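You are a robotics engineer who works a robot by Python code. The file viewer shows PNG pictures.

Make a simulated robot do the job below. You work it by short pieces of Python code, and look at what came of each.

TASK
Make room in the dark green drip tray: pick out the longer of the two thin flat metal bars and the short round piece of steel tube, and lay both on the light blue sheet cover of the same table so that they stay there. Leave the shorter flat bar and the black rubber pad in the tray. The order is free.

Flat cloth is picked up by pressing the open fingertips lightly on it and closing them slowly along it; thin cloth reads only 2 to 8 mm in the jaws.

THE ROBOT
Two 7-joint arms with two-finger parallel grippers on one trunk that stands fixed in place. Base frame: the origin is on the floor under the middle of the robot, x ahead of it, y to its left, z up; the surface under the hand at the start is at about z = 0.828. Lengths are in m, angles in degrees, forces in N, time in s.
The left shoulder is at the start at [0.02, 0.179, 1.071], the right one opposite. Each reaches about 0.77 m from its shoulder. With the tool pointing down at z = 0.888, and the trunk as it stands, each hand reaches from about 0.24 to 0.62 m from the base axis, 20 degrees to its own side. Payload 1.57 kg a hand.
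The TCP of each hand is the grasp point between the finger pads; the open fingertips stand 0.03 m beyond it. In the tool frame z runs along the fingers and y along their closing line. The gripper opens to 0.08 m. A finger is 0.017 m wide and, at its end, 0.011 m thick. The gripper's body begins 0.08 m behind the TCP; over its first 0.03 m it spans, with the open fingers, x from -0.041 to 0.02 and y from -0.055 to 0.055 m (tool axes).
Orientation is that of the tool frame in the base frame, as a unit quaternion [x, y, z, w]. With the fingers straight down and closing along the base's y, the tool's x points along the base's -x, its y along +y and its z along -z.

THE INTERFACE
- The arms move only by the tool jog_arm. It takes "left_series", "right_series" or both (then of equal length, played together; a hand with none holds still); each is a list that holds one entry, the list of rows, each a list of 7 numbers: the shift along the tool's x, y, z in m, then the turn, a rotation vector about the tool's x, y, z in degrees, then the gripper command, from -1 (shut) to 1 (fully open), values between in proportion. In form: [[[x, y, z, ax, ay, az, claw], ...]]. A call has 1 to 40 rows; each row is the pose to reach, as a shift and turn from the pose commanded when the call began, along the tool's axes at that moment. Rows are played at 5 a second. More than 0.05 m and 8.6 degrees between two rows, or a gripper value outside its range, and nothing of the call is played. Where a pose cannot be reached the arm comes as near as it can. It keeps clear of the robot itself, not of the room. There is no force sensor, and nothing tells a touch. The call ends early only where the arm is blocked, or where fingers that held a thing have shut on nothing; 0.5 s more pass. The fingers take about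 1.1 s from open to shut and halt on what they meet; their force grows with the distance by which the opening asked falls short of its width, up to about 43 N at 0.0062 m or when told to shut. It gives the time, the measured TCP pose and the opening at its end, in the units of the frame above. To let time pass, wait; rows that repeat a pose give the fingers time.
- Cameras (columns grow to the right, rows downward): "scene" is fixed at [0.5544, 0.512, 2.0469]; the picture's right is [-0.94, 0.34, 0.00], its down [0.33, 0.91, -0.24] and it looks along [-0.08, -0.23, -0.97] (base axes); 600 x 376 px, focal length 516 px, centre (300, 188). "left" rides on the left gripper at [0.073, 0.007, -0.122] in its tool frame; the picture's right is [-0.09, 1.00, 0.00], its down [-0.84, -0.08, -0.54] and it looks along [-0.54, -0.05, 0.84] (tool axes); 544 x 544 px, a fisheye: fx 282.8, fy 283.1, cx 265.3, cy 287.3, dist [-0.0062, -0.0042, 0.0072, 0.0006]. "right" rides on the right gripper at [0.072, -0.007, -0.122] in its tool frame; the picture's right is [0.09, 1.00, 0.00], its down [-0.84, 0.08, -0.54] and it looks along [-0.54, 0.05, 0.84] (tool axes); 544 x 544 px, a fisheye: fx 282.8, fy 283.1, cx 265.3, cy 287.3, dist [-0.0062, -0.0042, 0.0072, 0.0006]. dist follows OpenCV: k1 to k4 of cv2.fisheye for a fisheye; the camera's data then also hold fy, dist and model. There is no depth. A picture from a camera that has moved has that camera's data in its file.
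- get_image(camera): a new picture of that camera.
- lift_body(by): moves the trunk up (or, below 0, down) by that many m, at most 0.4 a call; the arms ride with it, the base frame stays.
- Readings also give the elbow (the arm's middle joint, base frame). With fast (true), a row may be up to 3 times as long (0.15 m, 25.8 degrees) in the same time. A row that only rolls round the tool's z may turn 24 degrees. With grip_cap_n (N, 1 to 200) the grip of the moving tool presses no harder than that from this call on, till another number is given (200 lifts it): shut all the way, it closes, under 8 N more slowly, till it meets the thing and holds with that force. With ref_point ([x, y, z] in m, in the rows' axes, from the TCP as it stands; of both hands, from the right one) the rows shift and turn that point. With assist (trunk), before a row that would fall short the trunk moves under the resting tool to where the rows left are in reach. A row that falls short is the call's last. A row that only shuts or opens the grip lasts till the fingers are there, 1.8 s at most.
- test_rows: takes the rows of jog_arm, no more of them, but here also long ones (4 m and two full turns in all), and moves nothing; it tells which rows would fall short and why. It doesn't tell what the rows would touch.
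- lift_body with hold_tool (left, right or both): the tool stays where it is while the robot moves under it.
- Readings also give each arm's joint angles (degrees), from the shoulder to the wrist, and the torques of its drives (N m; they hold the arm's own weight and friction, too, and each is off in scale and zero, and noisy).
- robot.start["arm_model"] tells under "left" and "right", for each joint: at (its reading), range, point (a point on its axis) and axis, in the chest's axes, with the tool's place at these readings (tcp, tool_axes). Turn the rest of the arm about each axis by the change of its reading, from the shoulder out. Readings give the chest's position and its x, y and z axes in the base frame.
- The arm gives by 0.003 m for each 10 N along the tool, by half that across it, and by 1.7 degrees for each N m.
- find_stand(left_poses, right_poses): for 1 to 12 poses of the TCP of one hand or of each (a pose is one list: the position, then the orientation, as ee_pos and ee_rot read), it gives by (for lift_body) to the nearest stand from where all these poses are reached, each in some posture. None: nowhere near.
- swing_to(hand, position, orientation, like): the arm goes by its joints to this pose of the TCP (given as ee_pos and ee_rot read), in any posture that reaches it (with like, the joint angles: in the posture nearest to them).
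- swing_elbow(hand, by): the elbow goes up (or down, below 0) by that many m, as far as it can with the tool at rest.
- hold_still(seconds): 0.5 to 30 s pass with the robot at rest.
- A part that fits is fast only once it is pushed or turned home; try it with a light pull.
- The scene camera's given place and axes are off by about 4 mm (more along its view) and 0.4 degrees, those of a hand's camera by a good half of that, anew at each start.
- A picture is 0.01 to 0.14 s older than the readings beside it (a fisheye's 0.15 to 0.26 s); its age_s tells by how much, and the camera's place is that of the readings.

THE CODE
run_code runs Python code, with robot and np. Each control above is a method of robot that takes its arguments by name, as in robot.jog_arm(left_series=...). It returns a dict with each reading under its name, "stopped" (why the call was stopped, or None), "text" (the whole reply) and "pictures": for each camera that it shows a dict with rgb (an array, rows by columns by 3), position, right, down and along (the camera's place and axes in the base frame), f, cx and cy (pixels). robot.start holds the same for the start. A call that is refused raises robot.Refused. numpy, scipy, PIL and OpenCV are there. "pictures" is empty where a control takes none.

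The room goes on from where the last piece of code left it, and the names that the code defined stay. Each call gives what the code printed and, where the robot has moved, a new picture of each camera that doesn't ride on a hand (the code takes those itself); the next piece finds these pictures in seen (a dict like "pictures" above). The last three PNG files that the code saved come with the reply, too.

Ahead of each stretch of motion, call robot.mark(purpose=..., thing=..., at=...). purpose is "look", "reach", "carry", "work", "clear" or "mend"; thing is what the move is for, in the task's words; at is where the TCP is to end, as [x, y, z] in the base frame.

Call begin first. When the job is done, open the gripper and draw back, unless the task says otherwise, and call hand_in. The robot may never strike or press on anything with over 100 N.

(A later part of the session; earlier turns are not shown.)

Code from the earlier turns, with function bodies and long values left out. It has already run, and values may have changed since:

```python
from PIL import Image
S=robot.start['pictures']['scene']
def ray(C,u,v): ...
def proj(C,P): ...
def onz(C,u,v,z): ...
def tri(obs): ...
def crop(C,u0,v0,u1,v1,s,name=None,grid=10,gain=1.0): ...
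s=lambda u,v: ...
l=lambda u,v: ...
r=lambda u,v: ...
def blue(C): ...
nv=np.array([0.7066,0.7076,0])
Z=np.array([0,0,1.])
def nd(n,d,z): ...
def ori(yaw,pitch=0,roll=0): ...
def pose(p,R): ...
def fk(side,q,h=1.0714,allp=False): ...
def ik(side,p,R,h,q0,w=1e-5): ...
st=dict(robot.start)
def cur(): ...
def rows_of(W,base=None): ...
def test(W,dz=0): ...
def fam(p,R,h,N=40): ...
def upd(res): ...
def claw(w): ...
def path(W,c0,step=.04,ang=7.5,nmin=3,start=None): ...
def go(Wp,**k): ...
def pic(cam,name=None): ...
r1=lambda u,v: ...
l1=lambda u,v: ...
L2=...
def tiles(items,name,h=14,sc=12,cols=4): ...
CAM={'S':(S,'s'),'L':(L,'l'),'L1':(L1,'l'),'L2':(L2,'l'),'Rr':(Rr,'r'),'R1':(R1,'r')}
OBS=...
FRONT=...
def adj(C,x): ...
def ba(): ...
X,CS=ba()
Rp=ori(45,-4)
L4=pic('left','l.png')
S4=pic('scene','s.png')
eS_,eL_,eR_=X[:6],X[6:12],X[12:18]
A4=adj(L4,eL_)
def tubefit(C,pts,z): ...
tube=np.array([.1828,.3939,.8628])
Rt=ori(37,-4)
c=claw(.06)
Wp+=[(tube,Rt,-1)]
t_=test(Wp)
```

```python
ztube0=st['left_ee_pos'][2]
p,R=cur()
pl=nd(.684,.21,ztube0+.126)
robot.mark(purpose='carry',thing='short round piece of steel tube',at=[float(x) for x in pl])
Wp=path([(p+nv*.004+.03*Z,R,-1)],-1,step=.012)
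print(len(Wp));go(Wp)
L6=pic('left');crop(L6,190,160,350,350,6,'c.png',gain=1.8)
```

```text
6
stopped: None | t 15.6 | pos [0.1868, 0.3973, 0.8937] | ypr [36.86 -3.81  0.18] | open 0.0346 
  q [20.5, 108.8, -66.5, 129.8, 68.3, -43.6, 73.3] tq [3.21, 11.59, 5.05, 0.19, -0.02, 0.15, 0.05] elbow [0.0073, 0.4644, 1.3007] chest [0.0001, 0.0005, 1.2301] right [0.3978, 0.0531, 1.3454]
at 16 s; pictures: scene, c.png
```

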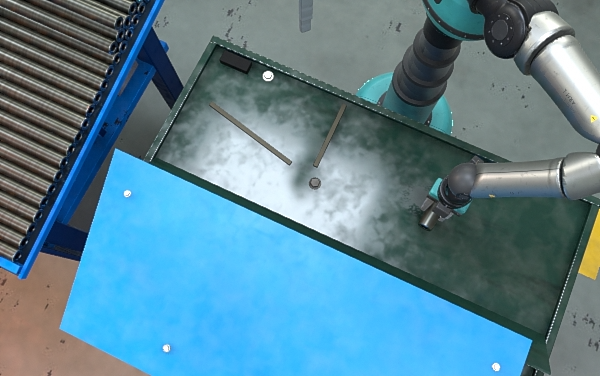

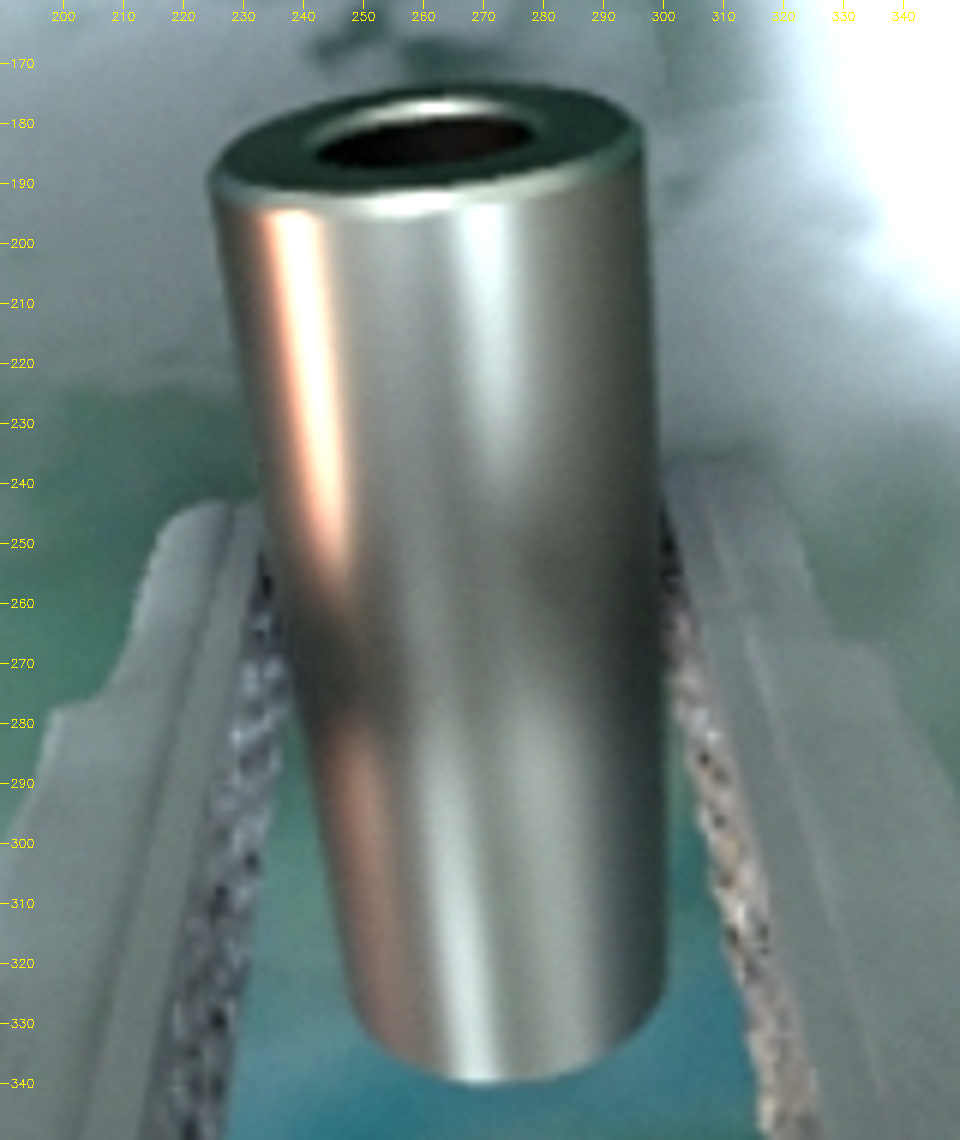

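```python
Wp=path([(nd(.45,.16,.975),ori(38.5,-4),-1),(nd(.53,.18,1.026),ori(42,-4),-1),(nd(.65,.204,1.024),Rp,-1),(pl+.012*Z,Rp,-1)],-1,step=.025)
t_=test(Wp);print(len(Wp),t_)
if 'every' in t_:
    go(Wp);print(pl)
    L7=pic('left','l.png');crop(L7,190,160,350,350,6,'c.png',gain=1.2)
    R7=pic('right','r.png')
```

```text
17 every row is in reach
stopped: None | t 19.4 | pos [0.3326, 0.6345, 1.0024] | ypr [45.33 -4.17 -0.13] | open 0.0346 
  q [46.4, 70.3, -19.4, 46.9, 59.5, -96.3, 10.3] tq [8.12, 11.61, 4.95, 3.31, -0.04, 0.26, 0.14] elbow [0.1137, 0.4492, 1.1752] chest [0.0002, 0.0008, 1.2301] right [0.398, 0.0534, 1.3454]
[0.3347 0.6324 0.9898]
at 19 s; pictures: scene, l.png, c.png, r.png
```

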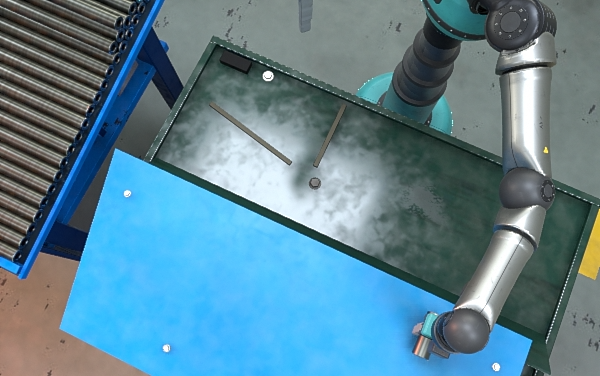

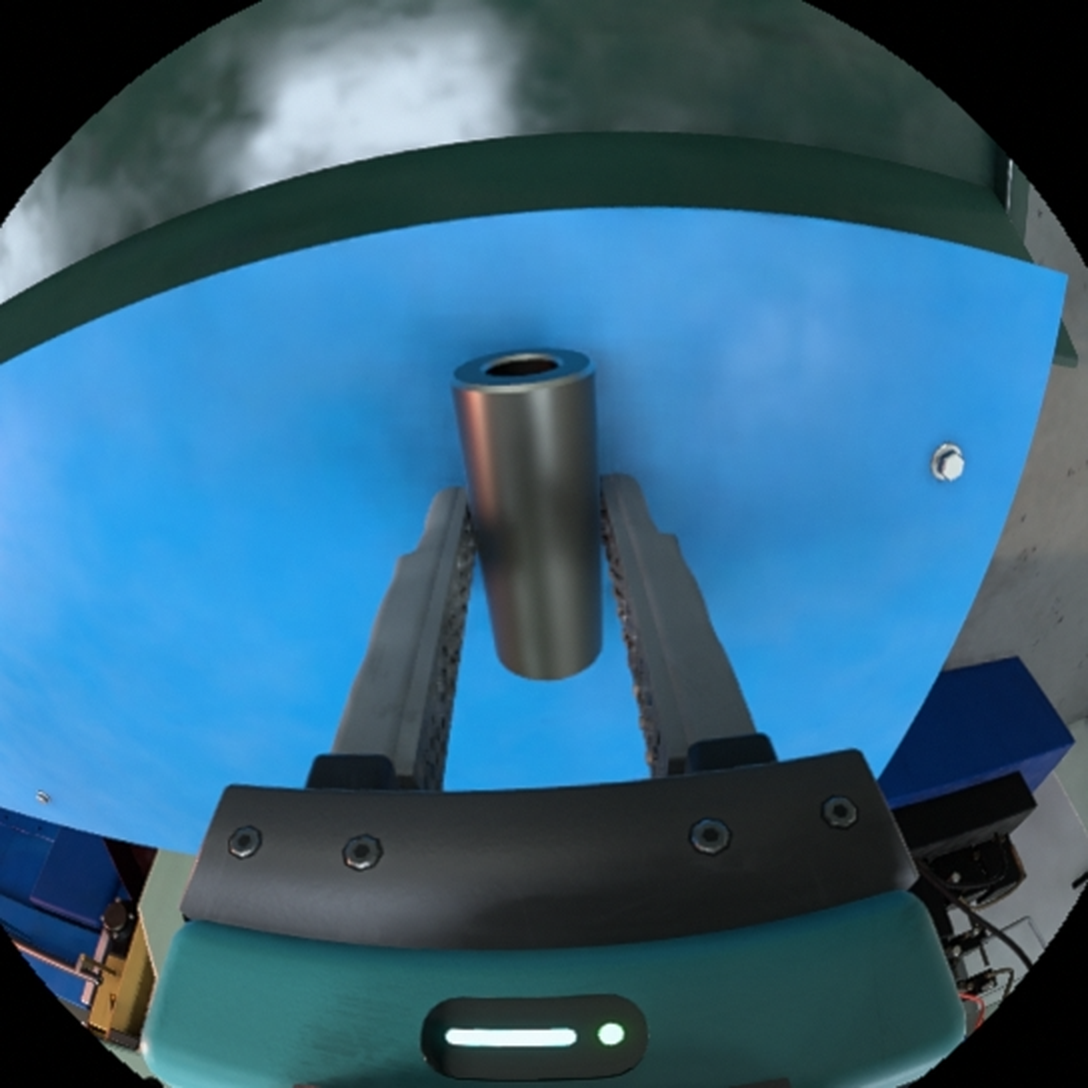

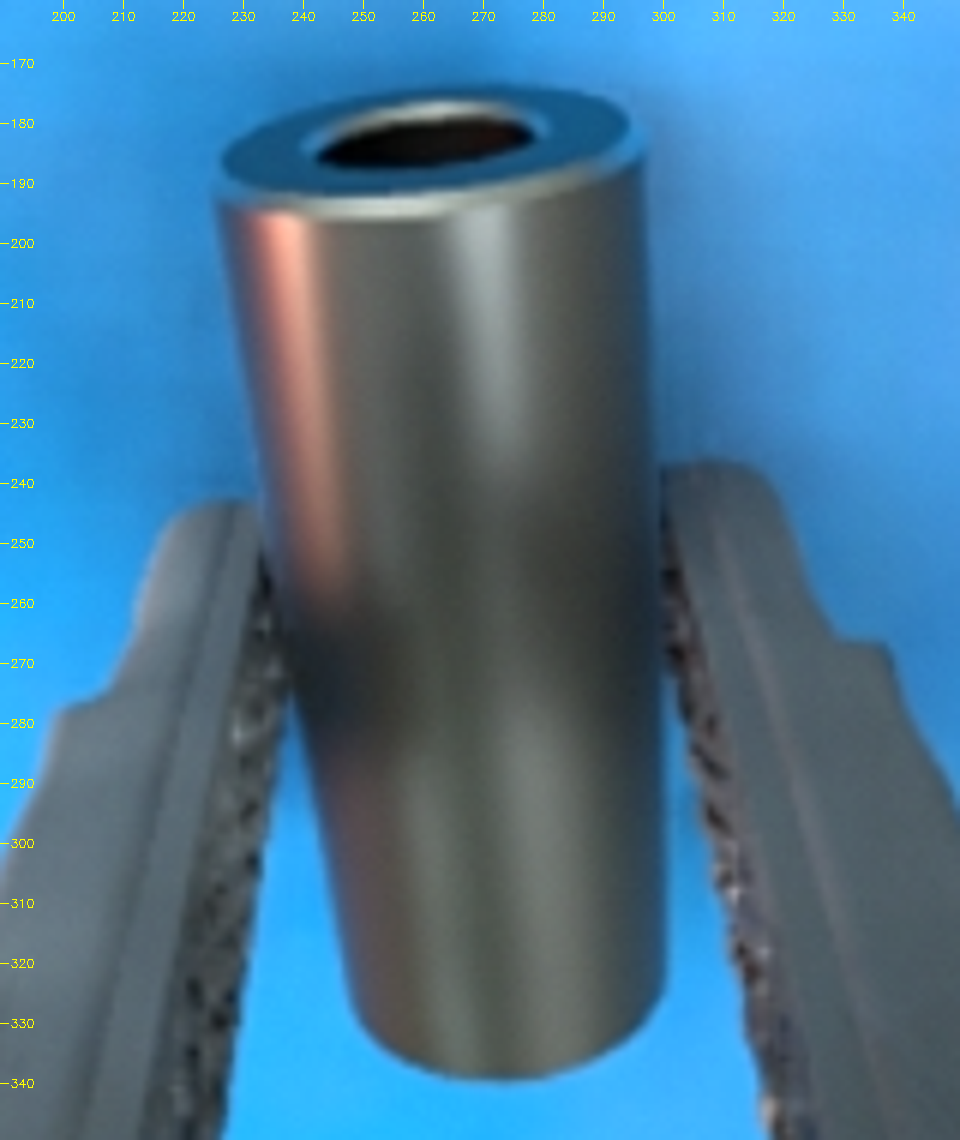

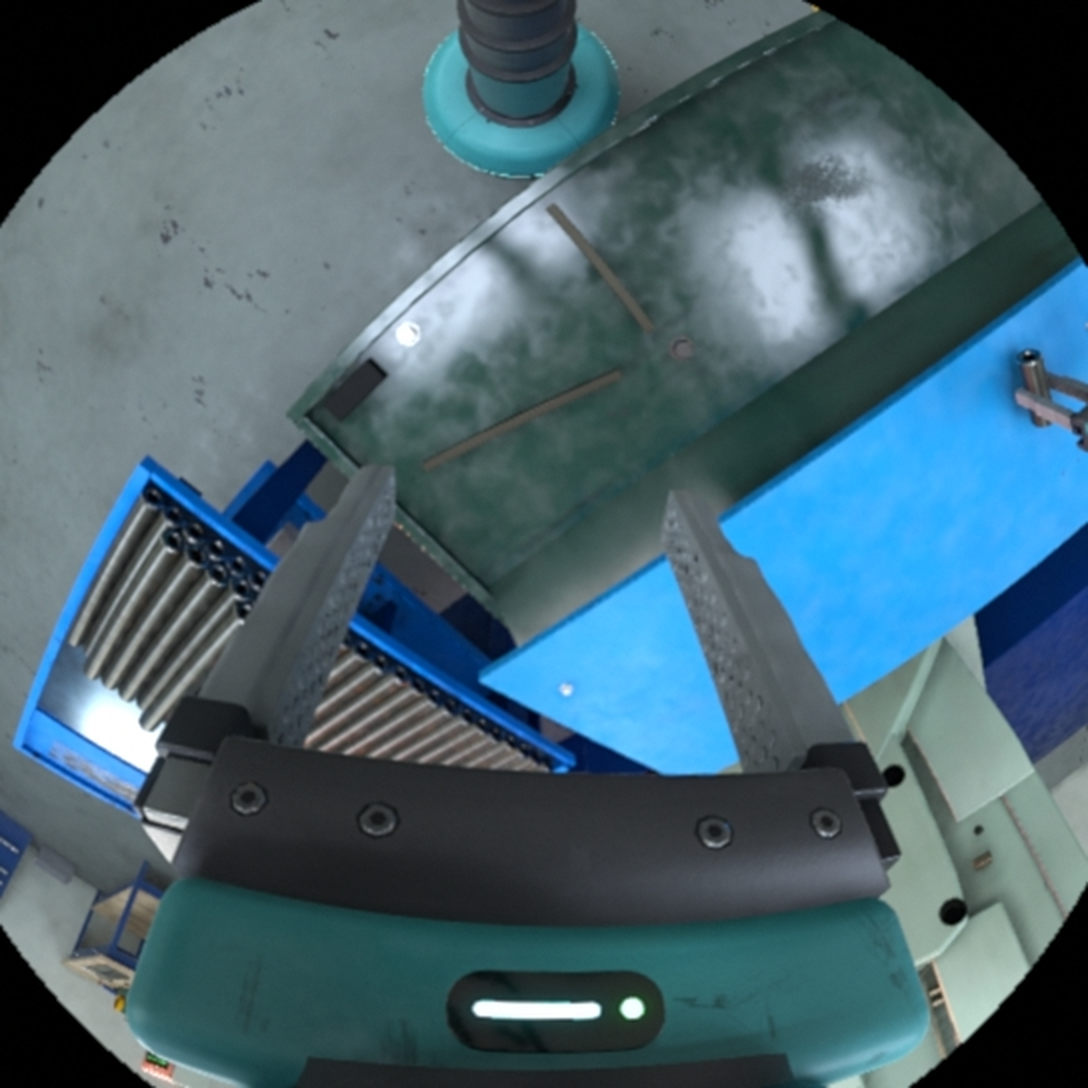

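```python
A7=adj(L7,eL_)
def edge(C,u,v0,v1):
    col=C['rgb'][v0:v1,u,2].astype(float);th=(col[:3].mean()+col[-3:].mean())/2
    i=np.where(col>th)[0][0];return v0+i-1+(th-col[i-1])/(col[i]-col[i-1])
e7=[]
for u in (15,70,150,260,380,470,520):
    col=L7['rgb'][:,u].astype(int);v=np.where((col[:,2]>170)&(col[:,2]-col[:,0]>70))[0][0];e7.append((u,edge(L7,u,v-6,v+6)))
print(e7)
CAM.update({'L4':(L4,'l'),'L7':(L7,'l')})
FRONT+=[('L7',*p) for p in e7]
OBS['db'].append(('L4',50.7,229.5));OBS['b3']+=[('L4',455.6,363.8),('L7',473.7,231)];OBS['c3']+=[('L4',504.8,307.5),('L7',533.5,136.6)]
OBS['lB1'].append(('L4',16.3,227.1));OBS['lB2'].append(('L4',17.8,234));OBS['lB2b'].append(('L4',21.2,231.3))
OBS['b2']=[('S',166,347.7),('L7',21.2,398)]
X,CS=ba();eS_,eL_,eR_=X[:6],X[6:12],X[12:18]
tiles([('b3',A7,[0.2219,0.7389,0.9598]),('c3',A7,[.13,.7193,.956]),('b2',A7,[.83,.477,.96]),('b2',S,[.83,.477,.96])],'b.png')
```

```text
[(15, np.float64(173.91062801932367)), (70, np.float64(149.78009259259258)), (150, np.float64(124.34272300469483)), (260, np.float64(105.84474885844749)), (380, np.float64(105.70045045045045)), (470, np.float64(119.48076923076923)), (520, np.float64(132.69811320754718))]
rms 0.6760698094586235 max 3.5988160184413727
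[[-0.0008 -0.0005 -0.0071 -0.0009 -0.0021  0.0036]
 [-0.0032 -0.0009  0.0012  0.0027  0.      0.0018]
 [ 0.0004  0.0003 -0.001  -0.0016 -0.0009  0.0009]]
cover [0.9541 0.0052 0.0017 0.6014 0.7818 0.9903 0.0344 0.0082] [0.0016 0.0056 0.0023 0.0011 0.002  0.003  0.0005 0.0003]
b3 [0.2237 0.7411 0.9587] [0.001  0.0015 0.0016]
b1 [0.8238 0.1365 0.9564] [0.0025 0.0014 0.0024]
c3 [0.1312 0.7211 0.9549] [0.0011 0.0013 0.0016]
c1 [0.8221 0.0256 0.9532] [0.0025 0.0016 0.0024]
db [0.417  0.2275 0.838 ] [0.0013 0.0008 0.002 ]
wbw [ 0.43   -0.0821  0.8284] [0.0017 0.0019 0.0037]
lB1 [0.4504 0.1578 0.8362] [0.0015 0.001  0.0021]
lB2 [0.4598 0.1635 0.8368] [0.0016 0.001  0.0021]
lB2b [0.4597 0.1636 0.8284] [0.0023 0.0013 0.0023]
lA [ 0.5912 -0.0582  0.8367] [0.0023 0.0018 0.0034]
sB1 [0.4054 0.185  0.8373] [0.0017 0.001  0.0023]
b2 [0.8368 0.4772 0.9555] [0.0023 0.0014 0.0024]
at 19 s; pictures: b.png
```

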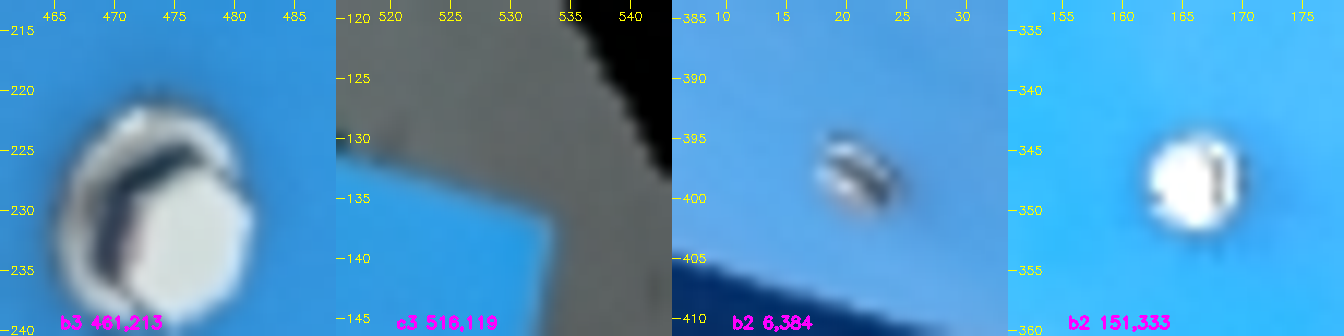

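```python
p,R=cur()
tgt=np.array([p[0],p[1],.9885]);Rq=ori(45.3,-3.9)
Wp=path([(tgt,Rq,-1)],-1,step=.006)
print(len(Wp));go(Wp)
L8=pic('left');crop(L8,190,160,350,350,6,'c.png',gain=1.2)
```

```text
5
stopped: None | t 20.6 | pos [0.3311, 0.6339, 0.9916] | ypr [45.19 -4.49 -0.25] | open 0.0346 
  q [43.7, 70.3, -18.7, 47.4, 60.6, -94.6, 10.9] tq [7.53, 10.21, 4.22, 2.01, -0.11, 0.01, 0.04] elbow [0.1115, 0.4489, 1.1728] chest [0.0, 0.0003, 1.2302] right [0.3977, 0.0529, 1.3454]
at 21 s; pictures: scene, c.png
```

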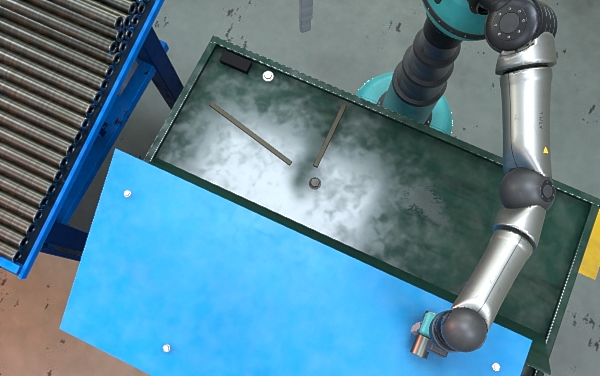

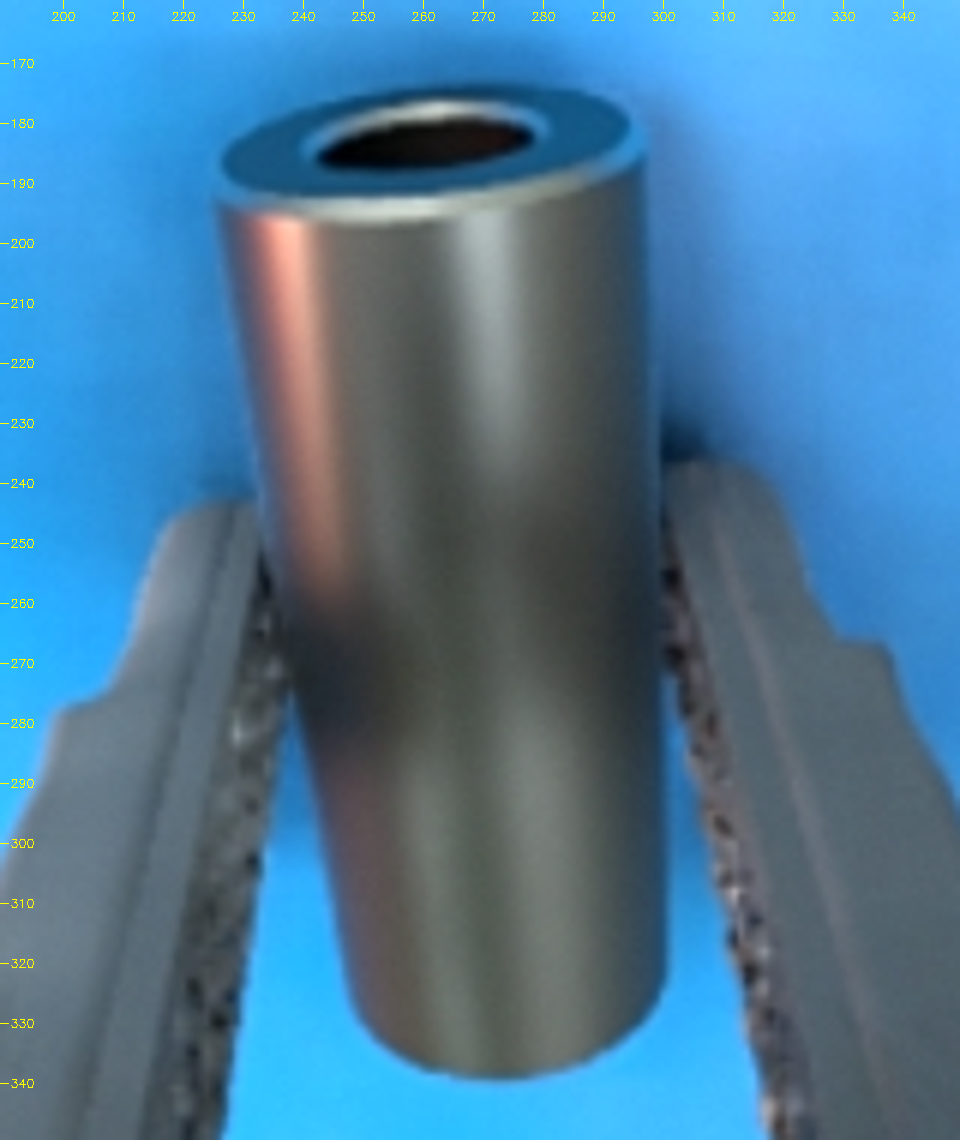

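```python
p,R=cur()
robot.mark(purpose='clear',thing='short round piece of steel tube',at=[float(x) for x in p+.055*Z])
go([(p,R,claw(.038)),(p,R,claw(.052))])
L9=pic('left','l.png');crop(L9,190,160,350,350,6,'c.png',gain=1.2)
```

```text
stopped: None | t 21.3 | pos [0.3333, 0.632, 0.988] | ypr [45.44 -4.06 -0.09] | open 0.0517 
  q [44.4, 69.8, -19.1, 46.6, 60.1, -94.7, 10.5] tq [7.06, 10.82, 4.34, 2.0, -0.03, 0.07, 0.11] elbow [0.1159, 0.4487, 1.1721] chest [0.0001, 0.0002, 1.2301] right [0.3979, 0.0526, 1.3454]
at 21 s; pictures: scene, l.png, c.png
```

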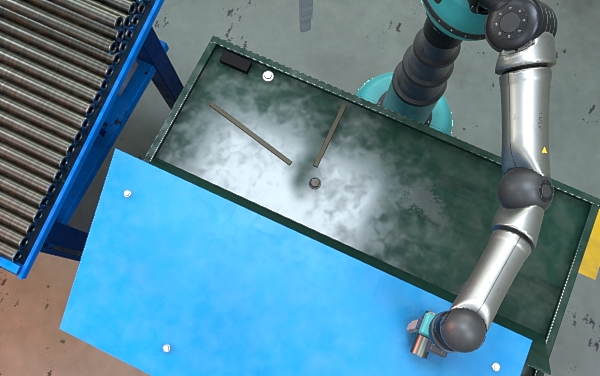

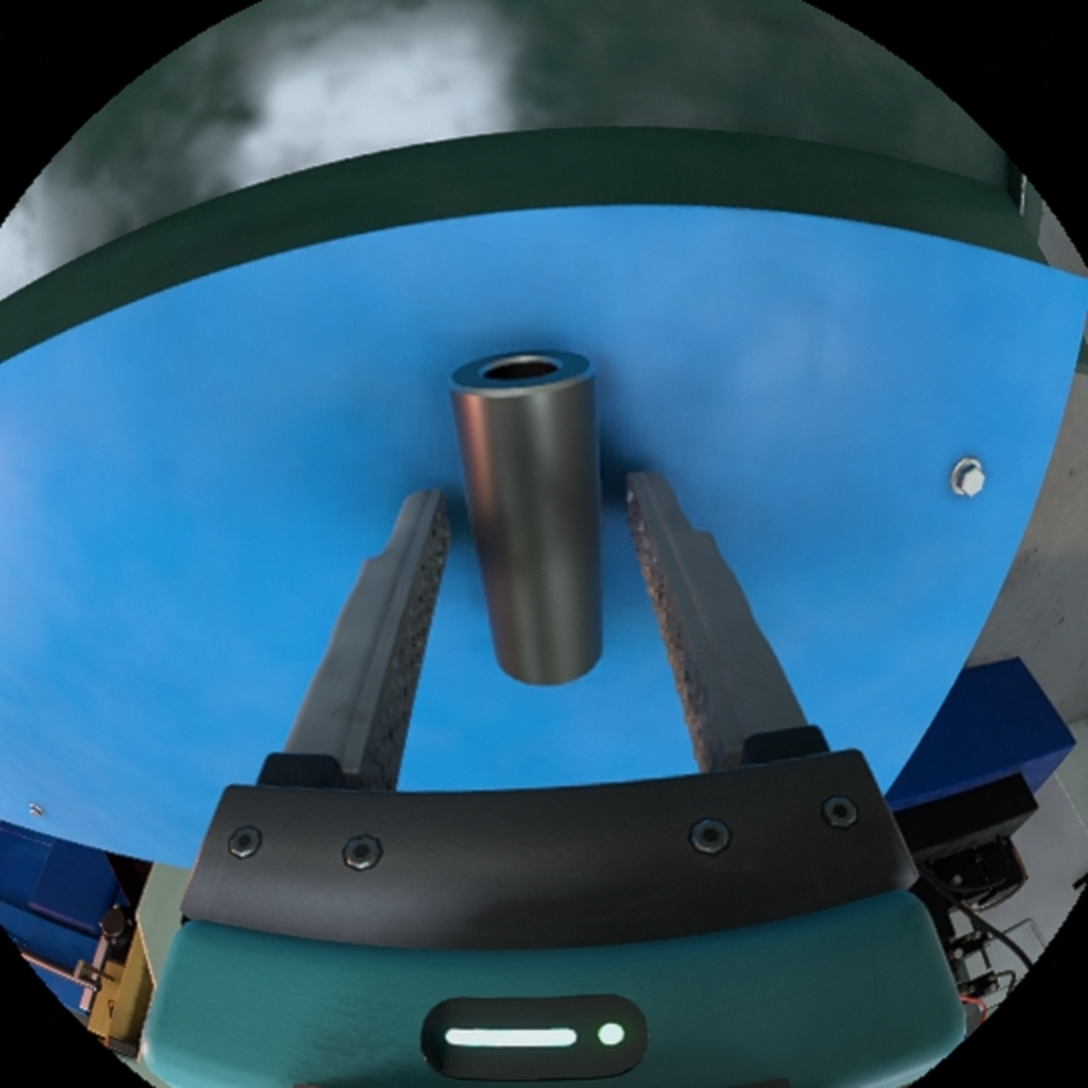

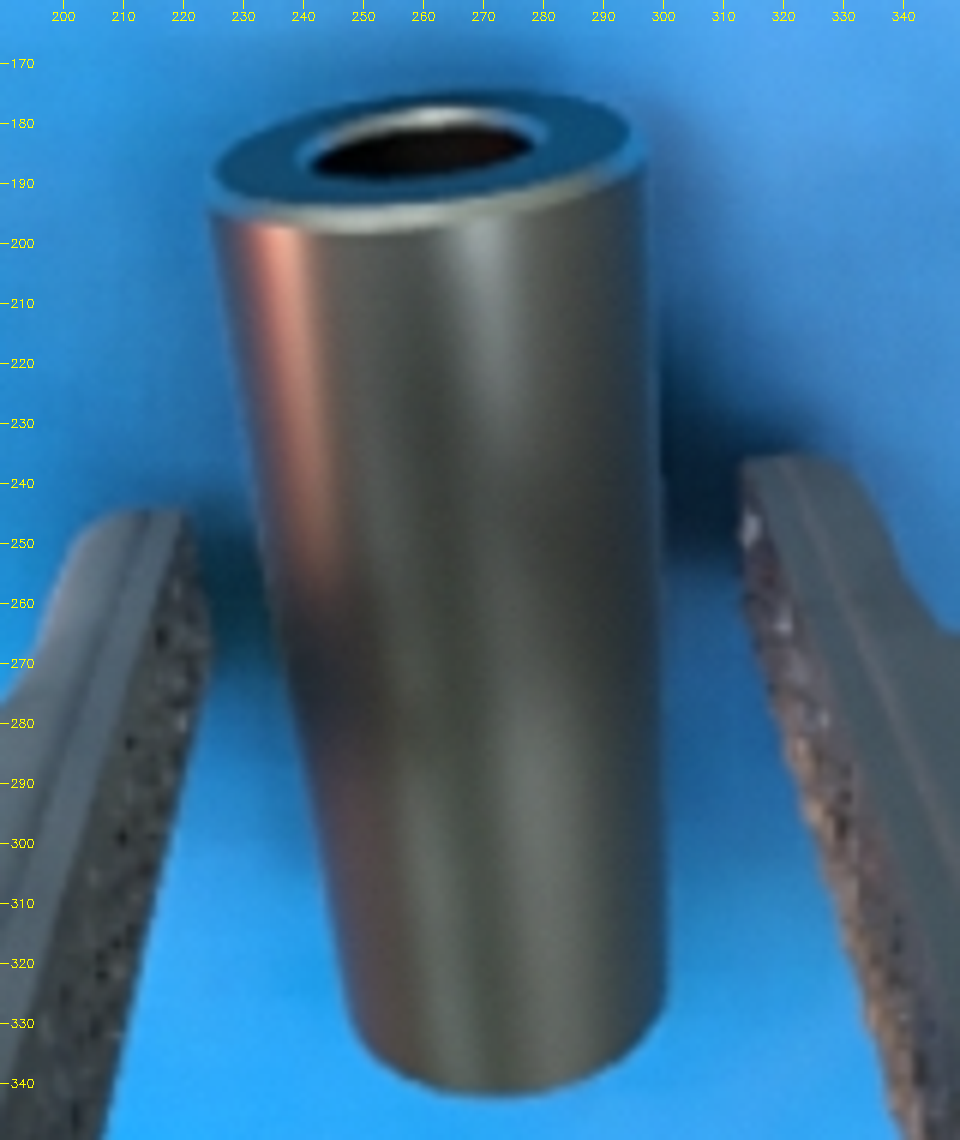

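```python
p,R=cur()
go(path([(p+.055*Z-.004*nv,R,claw(.056))],claw(.052),step=.035))
S9=pic('scene');L10=pic('left')
bar=np.array([.5232,.0512,.8605]);Rb_=ori(-58.1);c=claw(.04)
Wp=path([(nd(.57,.03,1.04),ori(8,-2),claw(.05)),(nd(.455,-.21,.975),ori(-37),c),(bar+.04*Z,Rb_,c)],claw(.056),step=.046,ang=8)
t_=test(Wp+[(bar,Rb_,c)]);print(len(Wp),t_)
crop(L10,150,60,390,300,4,'a.png')
if 'every' in t_:
    robot.mark(purpose='reach',thing='longer thin flat metal bar',at=[float(x) for x in bar])
    go(Wp)
    L11=pic('left','l.png')
```

```text
stopped: None | t 22.7 | pos [0.3297, 0.6302, 1.0424] | ypr [45.44 -3.96 -0.04] | open 0.0557 
  q [52.0, 71.7, -19.6, 49.5, 57.5, -102.9, 11.0] tq [6.35, 9.51, 4.1, 2.62, 0.02, 0.1, 0.13] elbow [0.1166, 0.4527, 1.1886] chest [0.0001, 0.0003, 1.2301] right [0.3978, 0.0529, 1.3453]
17 every row is in reach
stopped: None | t 26.5 | pos [0.5213, 0.0492, 0.9028] | ypr [-58.57  -0.06  -0.1 ] | open 0.0407 
  q [67.1, 8.1, -66.8, 50.5, 60.3, -89.7, -20.8] tq [14.05, -0.39, 4.17, 2.25, -0.14, 0.11, 0.12] elbow [0.292, 0.1915, 1.1294] chest [0.0, 0.0003, 1.2309] right [0.3977, 0.0529, 1.3454]
at 27 s; pictures: scene, a.png, l.png
```

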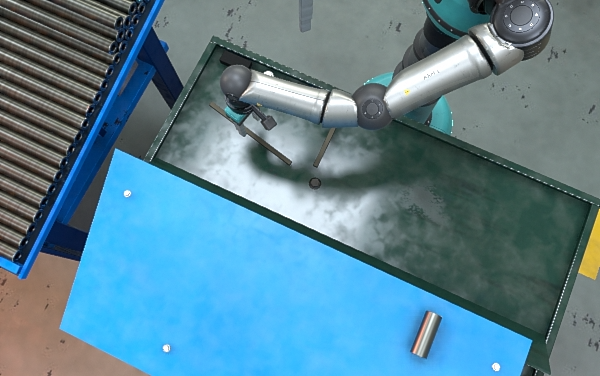

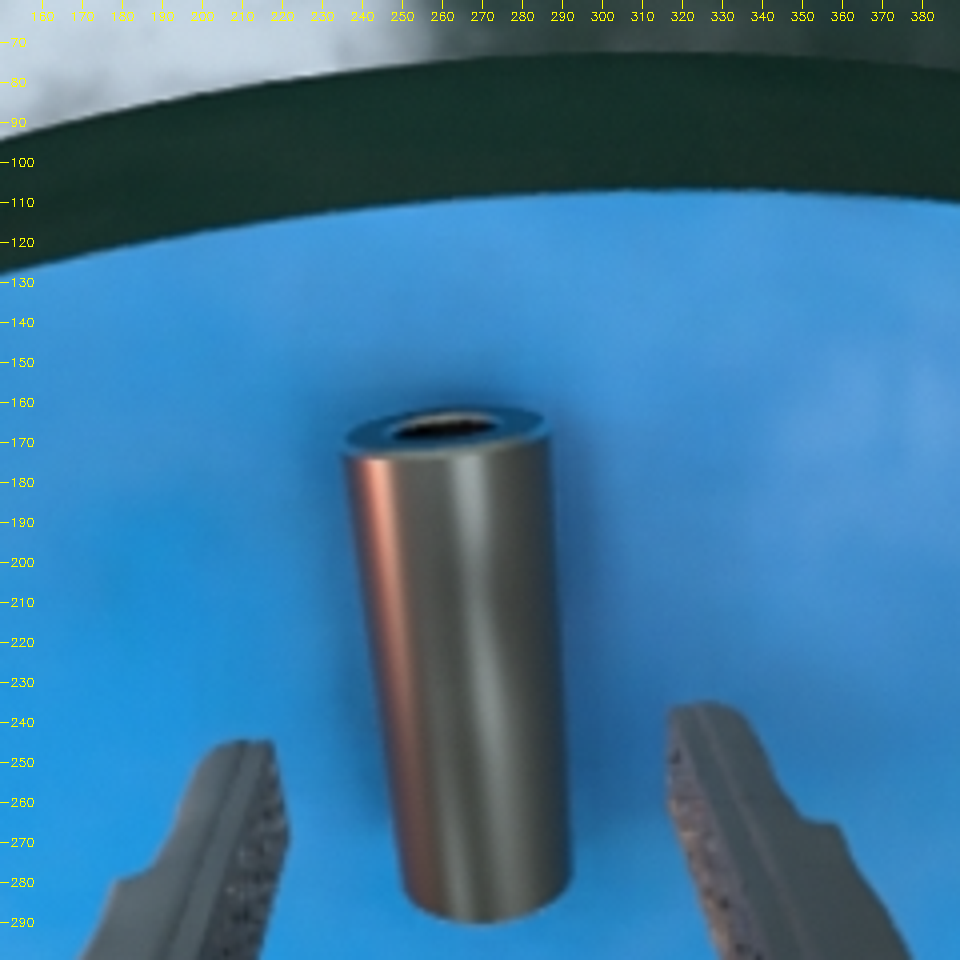

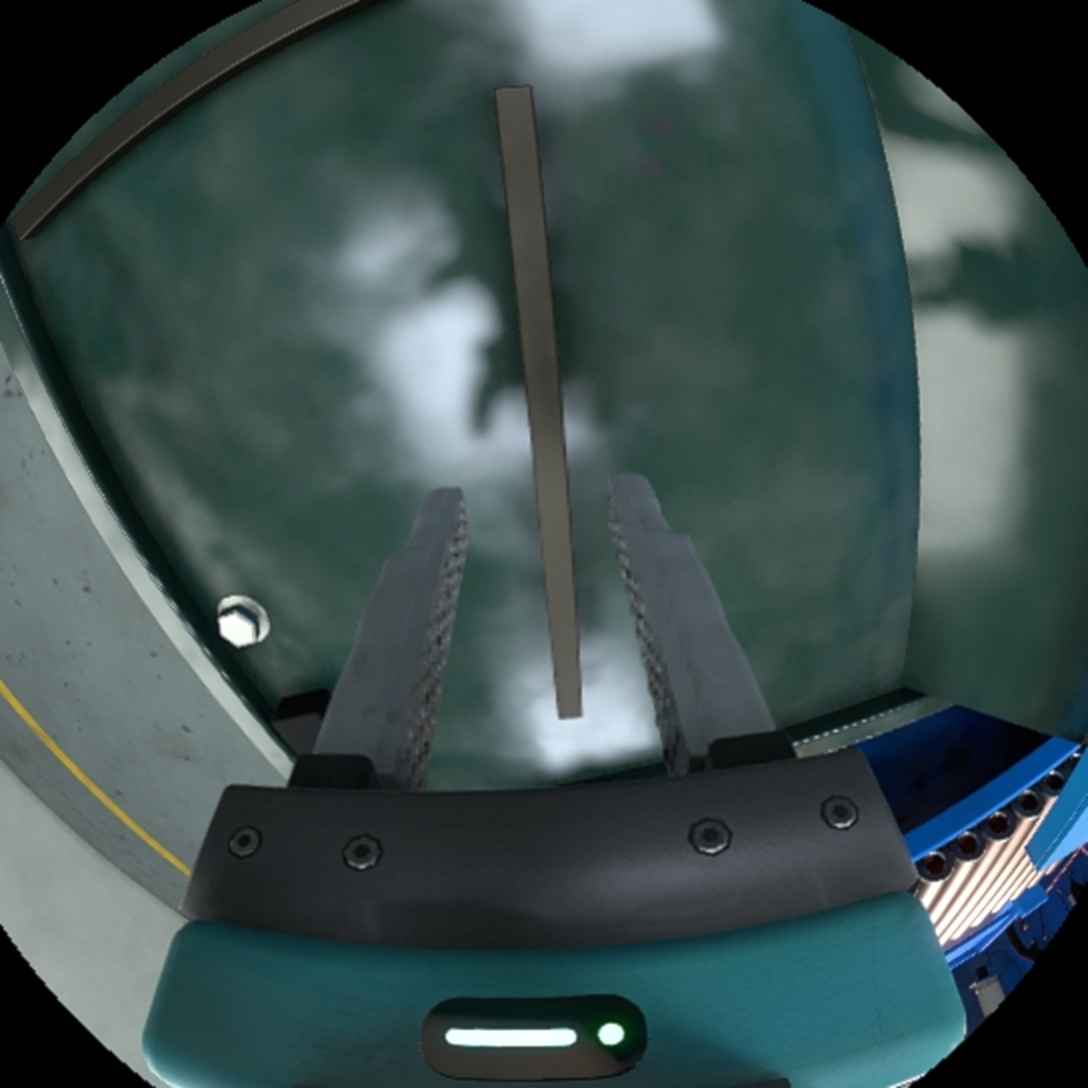

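```python
S11=seen['scene']
A11=adj(L11,eL_)
tiles([('lB',A11,[.4551,.1607,.8365]),('lA',A11,[.5912,-.0582,.8365]),('wb',A11,[.43,-.0821,.83]),('tube',CS['S'],[.332,.6345,.973])],'b.png',h=20,sc=8)
CAM['L11']=(L11,'l')
OBS['lB1'].append(('L11',247.8,44.2));OBS['lB2'].append(('L11',265,42.3));OBS['lA'].append(('L11',284.8,358.6));OBS['wbw'].append(('L11',121.7,310))
X,CS=ba();eS_,eL_,eR_=X[:6],X[6:12],X[12:18]
for z in (.835,.8365,.838):
    a,b=onz(adj(L11,eL_),256.4,43.2,z),onz(adj(L11,eL_),284.8,358.6,z);print((a+b)/2,np.linalg.norm(a-b),np.degrees(np.arctan2(*(b-a)[1::-1])))
```

```text
rms 0.674761963715018 max 3.6078947720389523
[[-0.0008 -0.     -0.0064 -0.0015 -0.0025  0.0028]
 [-0.0034 -0.001   0.0026  0.0026  0.0015  0.001 ]
 [ 0.0008  0.0002  0.0006 -0.0021 -0.0006  0.001 ]]
cover [0.9529 0.0062 0.0022 0.6023 0.7829 0.9913 0.0341 0.0082] [0.0014 0.0056 0.0018 0.0007 0.0017 0.0025 0.0004 0.0003]
b3 [0.2239 0.7417 0.9575] [0.0009 0.0014 0.0015]
b1 [0.825  0.1376 0.955 ] [0.0017 0.0012 0.002 ]
c3 [0.1314 0.7214 0.9538] [0.0011 0.0012 0.0015]
c1 [0.8233 0.0264 0.9517] [0.0016 0.0013 0.0019]
db [0.418  0.2282 0.8366] [0.0008 0.0006 0.0016]
wbw [ 0.431  -0.0813  0.8274] [0.0007 0.0012 0.0019]
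lB1 [0.4522 0.1585 0.8344] [0.0007 0.0005 0.0016]
lB2 [0.4613 0.1642 0.8352] [0.0007 0.0006 0.0016]
lB2b [0.461  0.1643 0.8268] [0.002  0.0011 0.0019]
lA [ 0.5919 -0.0576  0.8356] [0.0011 0.0014 0.0021]
sB1 [0.4064 0.1856 0.8358] [0.0014 0.0009 0.002 ]
b2 [0.8375 0.4783 0.9541] [0.0018 0.0011 0.0022]
[0.5245 0.0517 0.835 ] 0.2578755166178996 -58.379746180119525
[0.5242 0.0522 0.8365] 0.25579189293470334 -58.379746180119525
[0.5239 0.0527 0.838 ] 0.2537082692515072 -58.379746180119525
at 27 s; pictures: b.png
```

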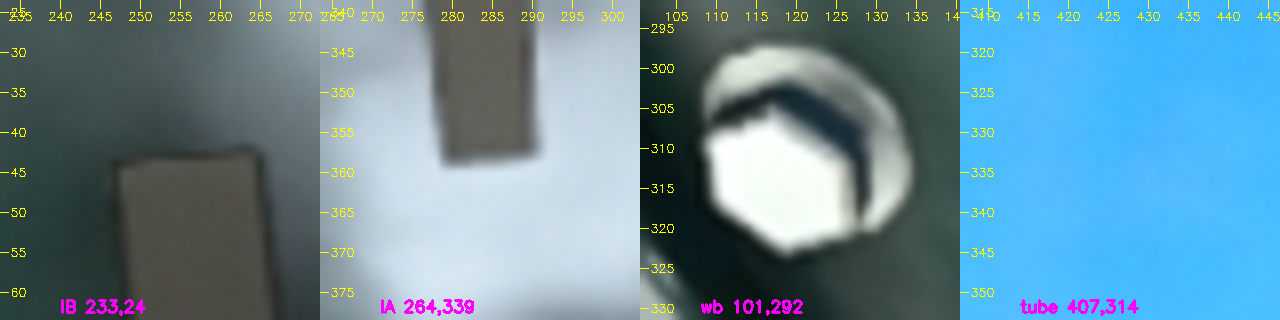

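```python
bar=np.array([.5243,.0520,.8594]);Rb_=ori(-58.4);c=claw(.032)
Wp=path([(bar+.015*Z,Rb_,c),(bar,Rb_,c)],claw(.04),step=.016)+[(bar,Rb_,-1)]
t_=test(Wp);print(len(Wp),t_)
if 'every' in t_:
    go(Wp)
    L12=pic('left','l.png');crop(L12,220,200,320,300,8,'c.png',gain=1.8)
```

```text
7 every row is in reach
stopped: None | t 28.7 | pos [0.5234, 0.053, 0.8584] | ypr [-57.9    0.1   -0.06] | open 0.0115 
  q [64.5, 4.8, -67.4, 41.0, 58.6, -83.3, -25.0] tq [14.56, -0.84, 3.7, 2.33, 0.0, 0.07, 0.1] elbow [0.288, 0.178, 1.1156] chest [0.0, 0.0003, 1.2309] right [0.3977, 0.0528, 1.3454]
at 29 s; pictures: scene, l.png, c.png
```

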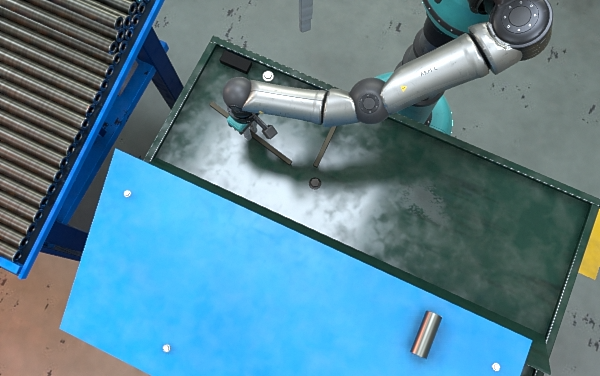

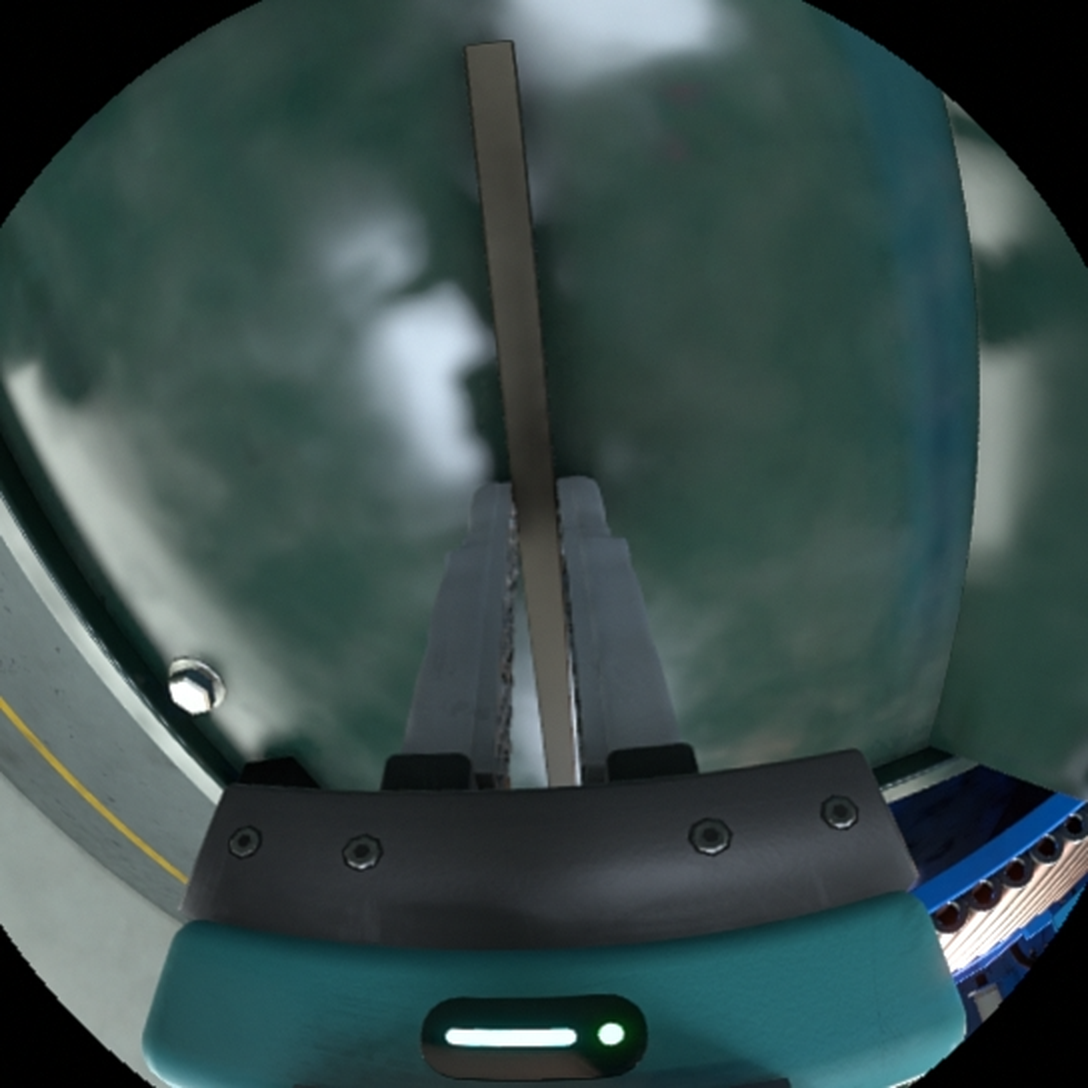

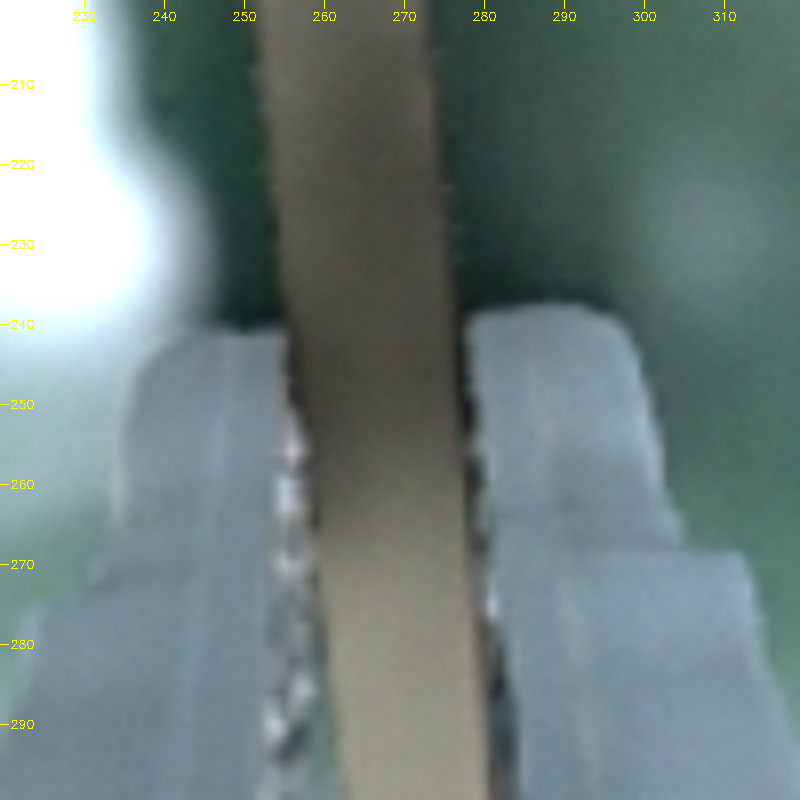

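```python
p,R=cur();plb=nd(.668,-.01,p[2]+.1268);Rq=ori(-45)
Wp=path([(p+.03*Z+[-.002,.004,0],R,-1),(nd(.45,-.255,.975),ori(-53),-1),(nd(.54,-.14,1.025),ori(-47),-1),(nd(.645,-.033,1.02),Rq,-1),(plb+.012*Z,Rq,-1),(plb+.002*Z,Rq,-1)],-1,step=.028)+[(plb,Rq,-1)]
t_=test(Wp);print(len(Wp),t_,[round(float(w[0][2]),3) for w in Wp])
if 'every' in t_:
    robot.mark(purpose='carry',thing='longer thin flat metal bar',at=[float(x) for x in plb])
    go(Wp);print(plb)
    L13=pic('left','l.png');R13=pic('right','r.png')
```

```text
22 every row is in reach [0.866, 0.883, 0.909, 0.931, 0.949, 0.966, 0.98, 0.993, 1.005, 1.014, 1.021, 1.025, 1.025, 1.025, 1.024, 1.023, 1.021, 1.017, 1.005, 0.992, 0.987, 0.985]
stopped: None | t 33.3 | pos [0.4804, 0.4664, 0.9862] | ypr [-45.03   0.04   0.11] | open 0.0115 
  q [73.0, 49.2, -56.5, 41.3, 67.2, -94.7, -57.2] tq [12.83, 3.3, 4.19, 2.03, -0.05, 0.01, 0.13] elbow [0.2253, 0.3839, 1.1847] chest [0.0018, 0.0, 1.2301] right [0.3979, 0.0529, 1.3454]
[0.4791 0.4656 0.9852]
at 33 s; pictures: scene, l.png, r.png
```

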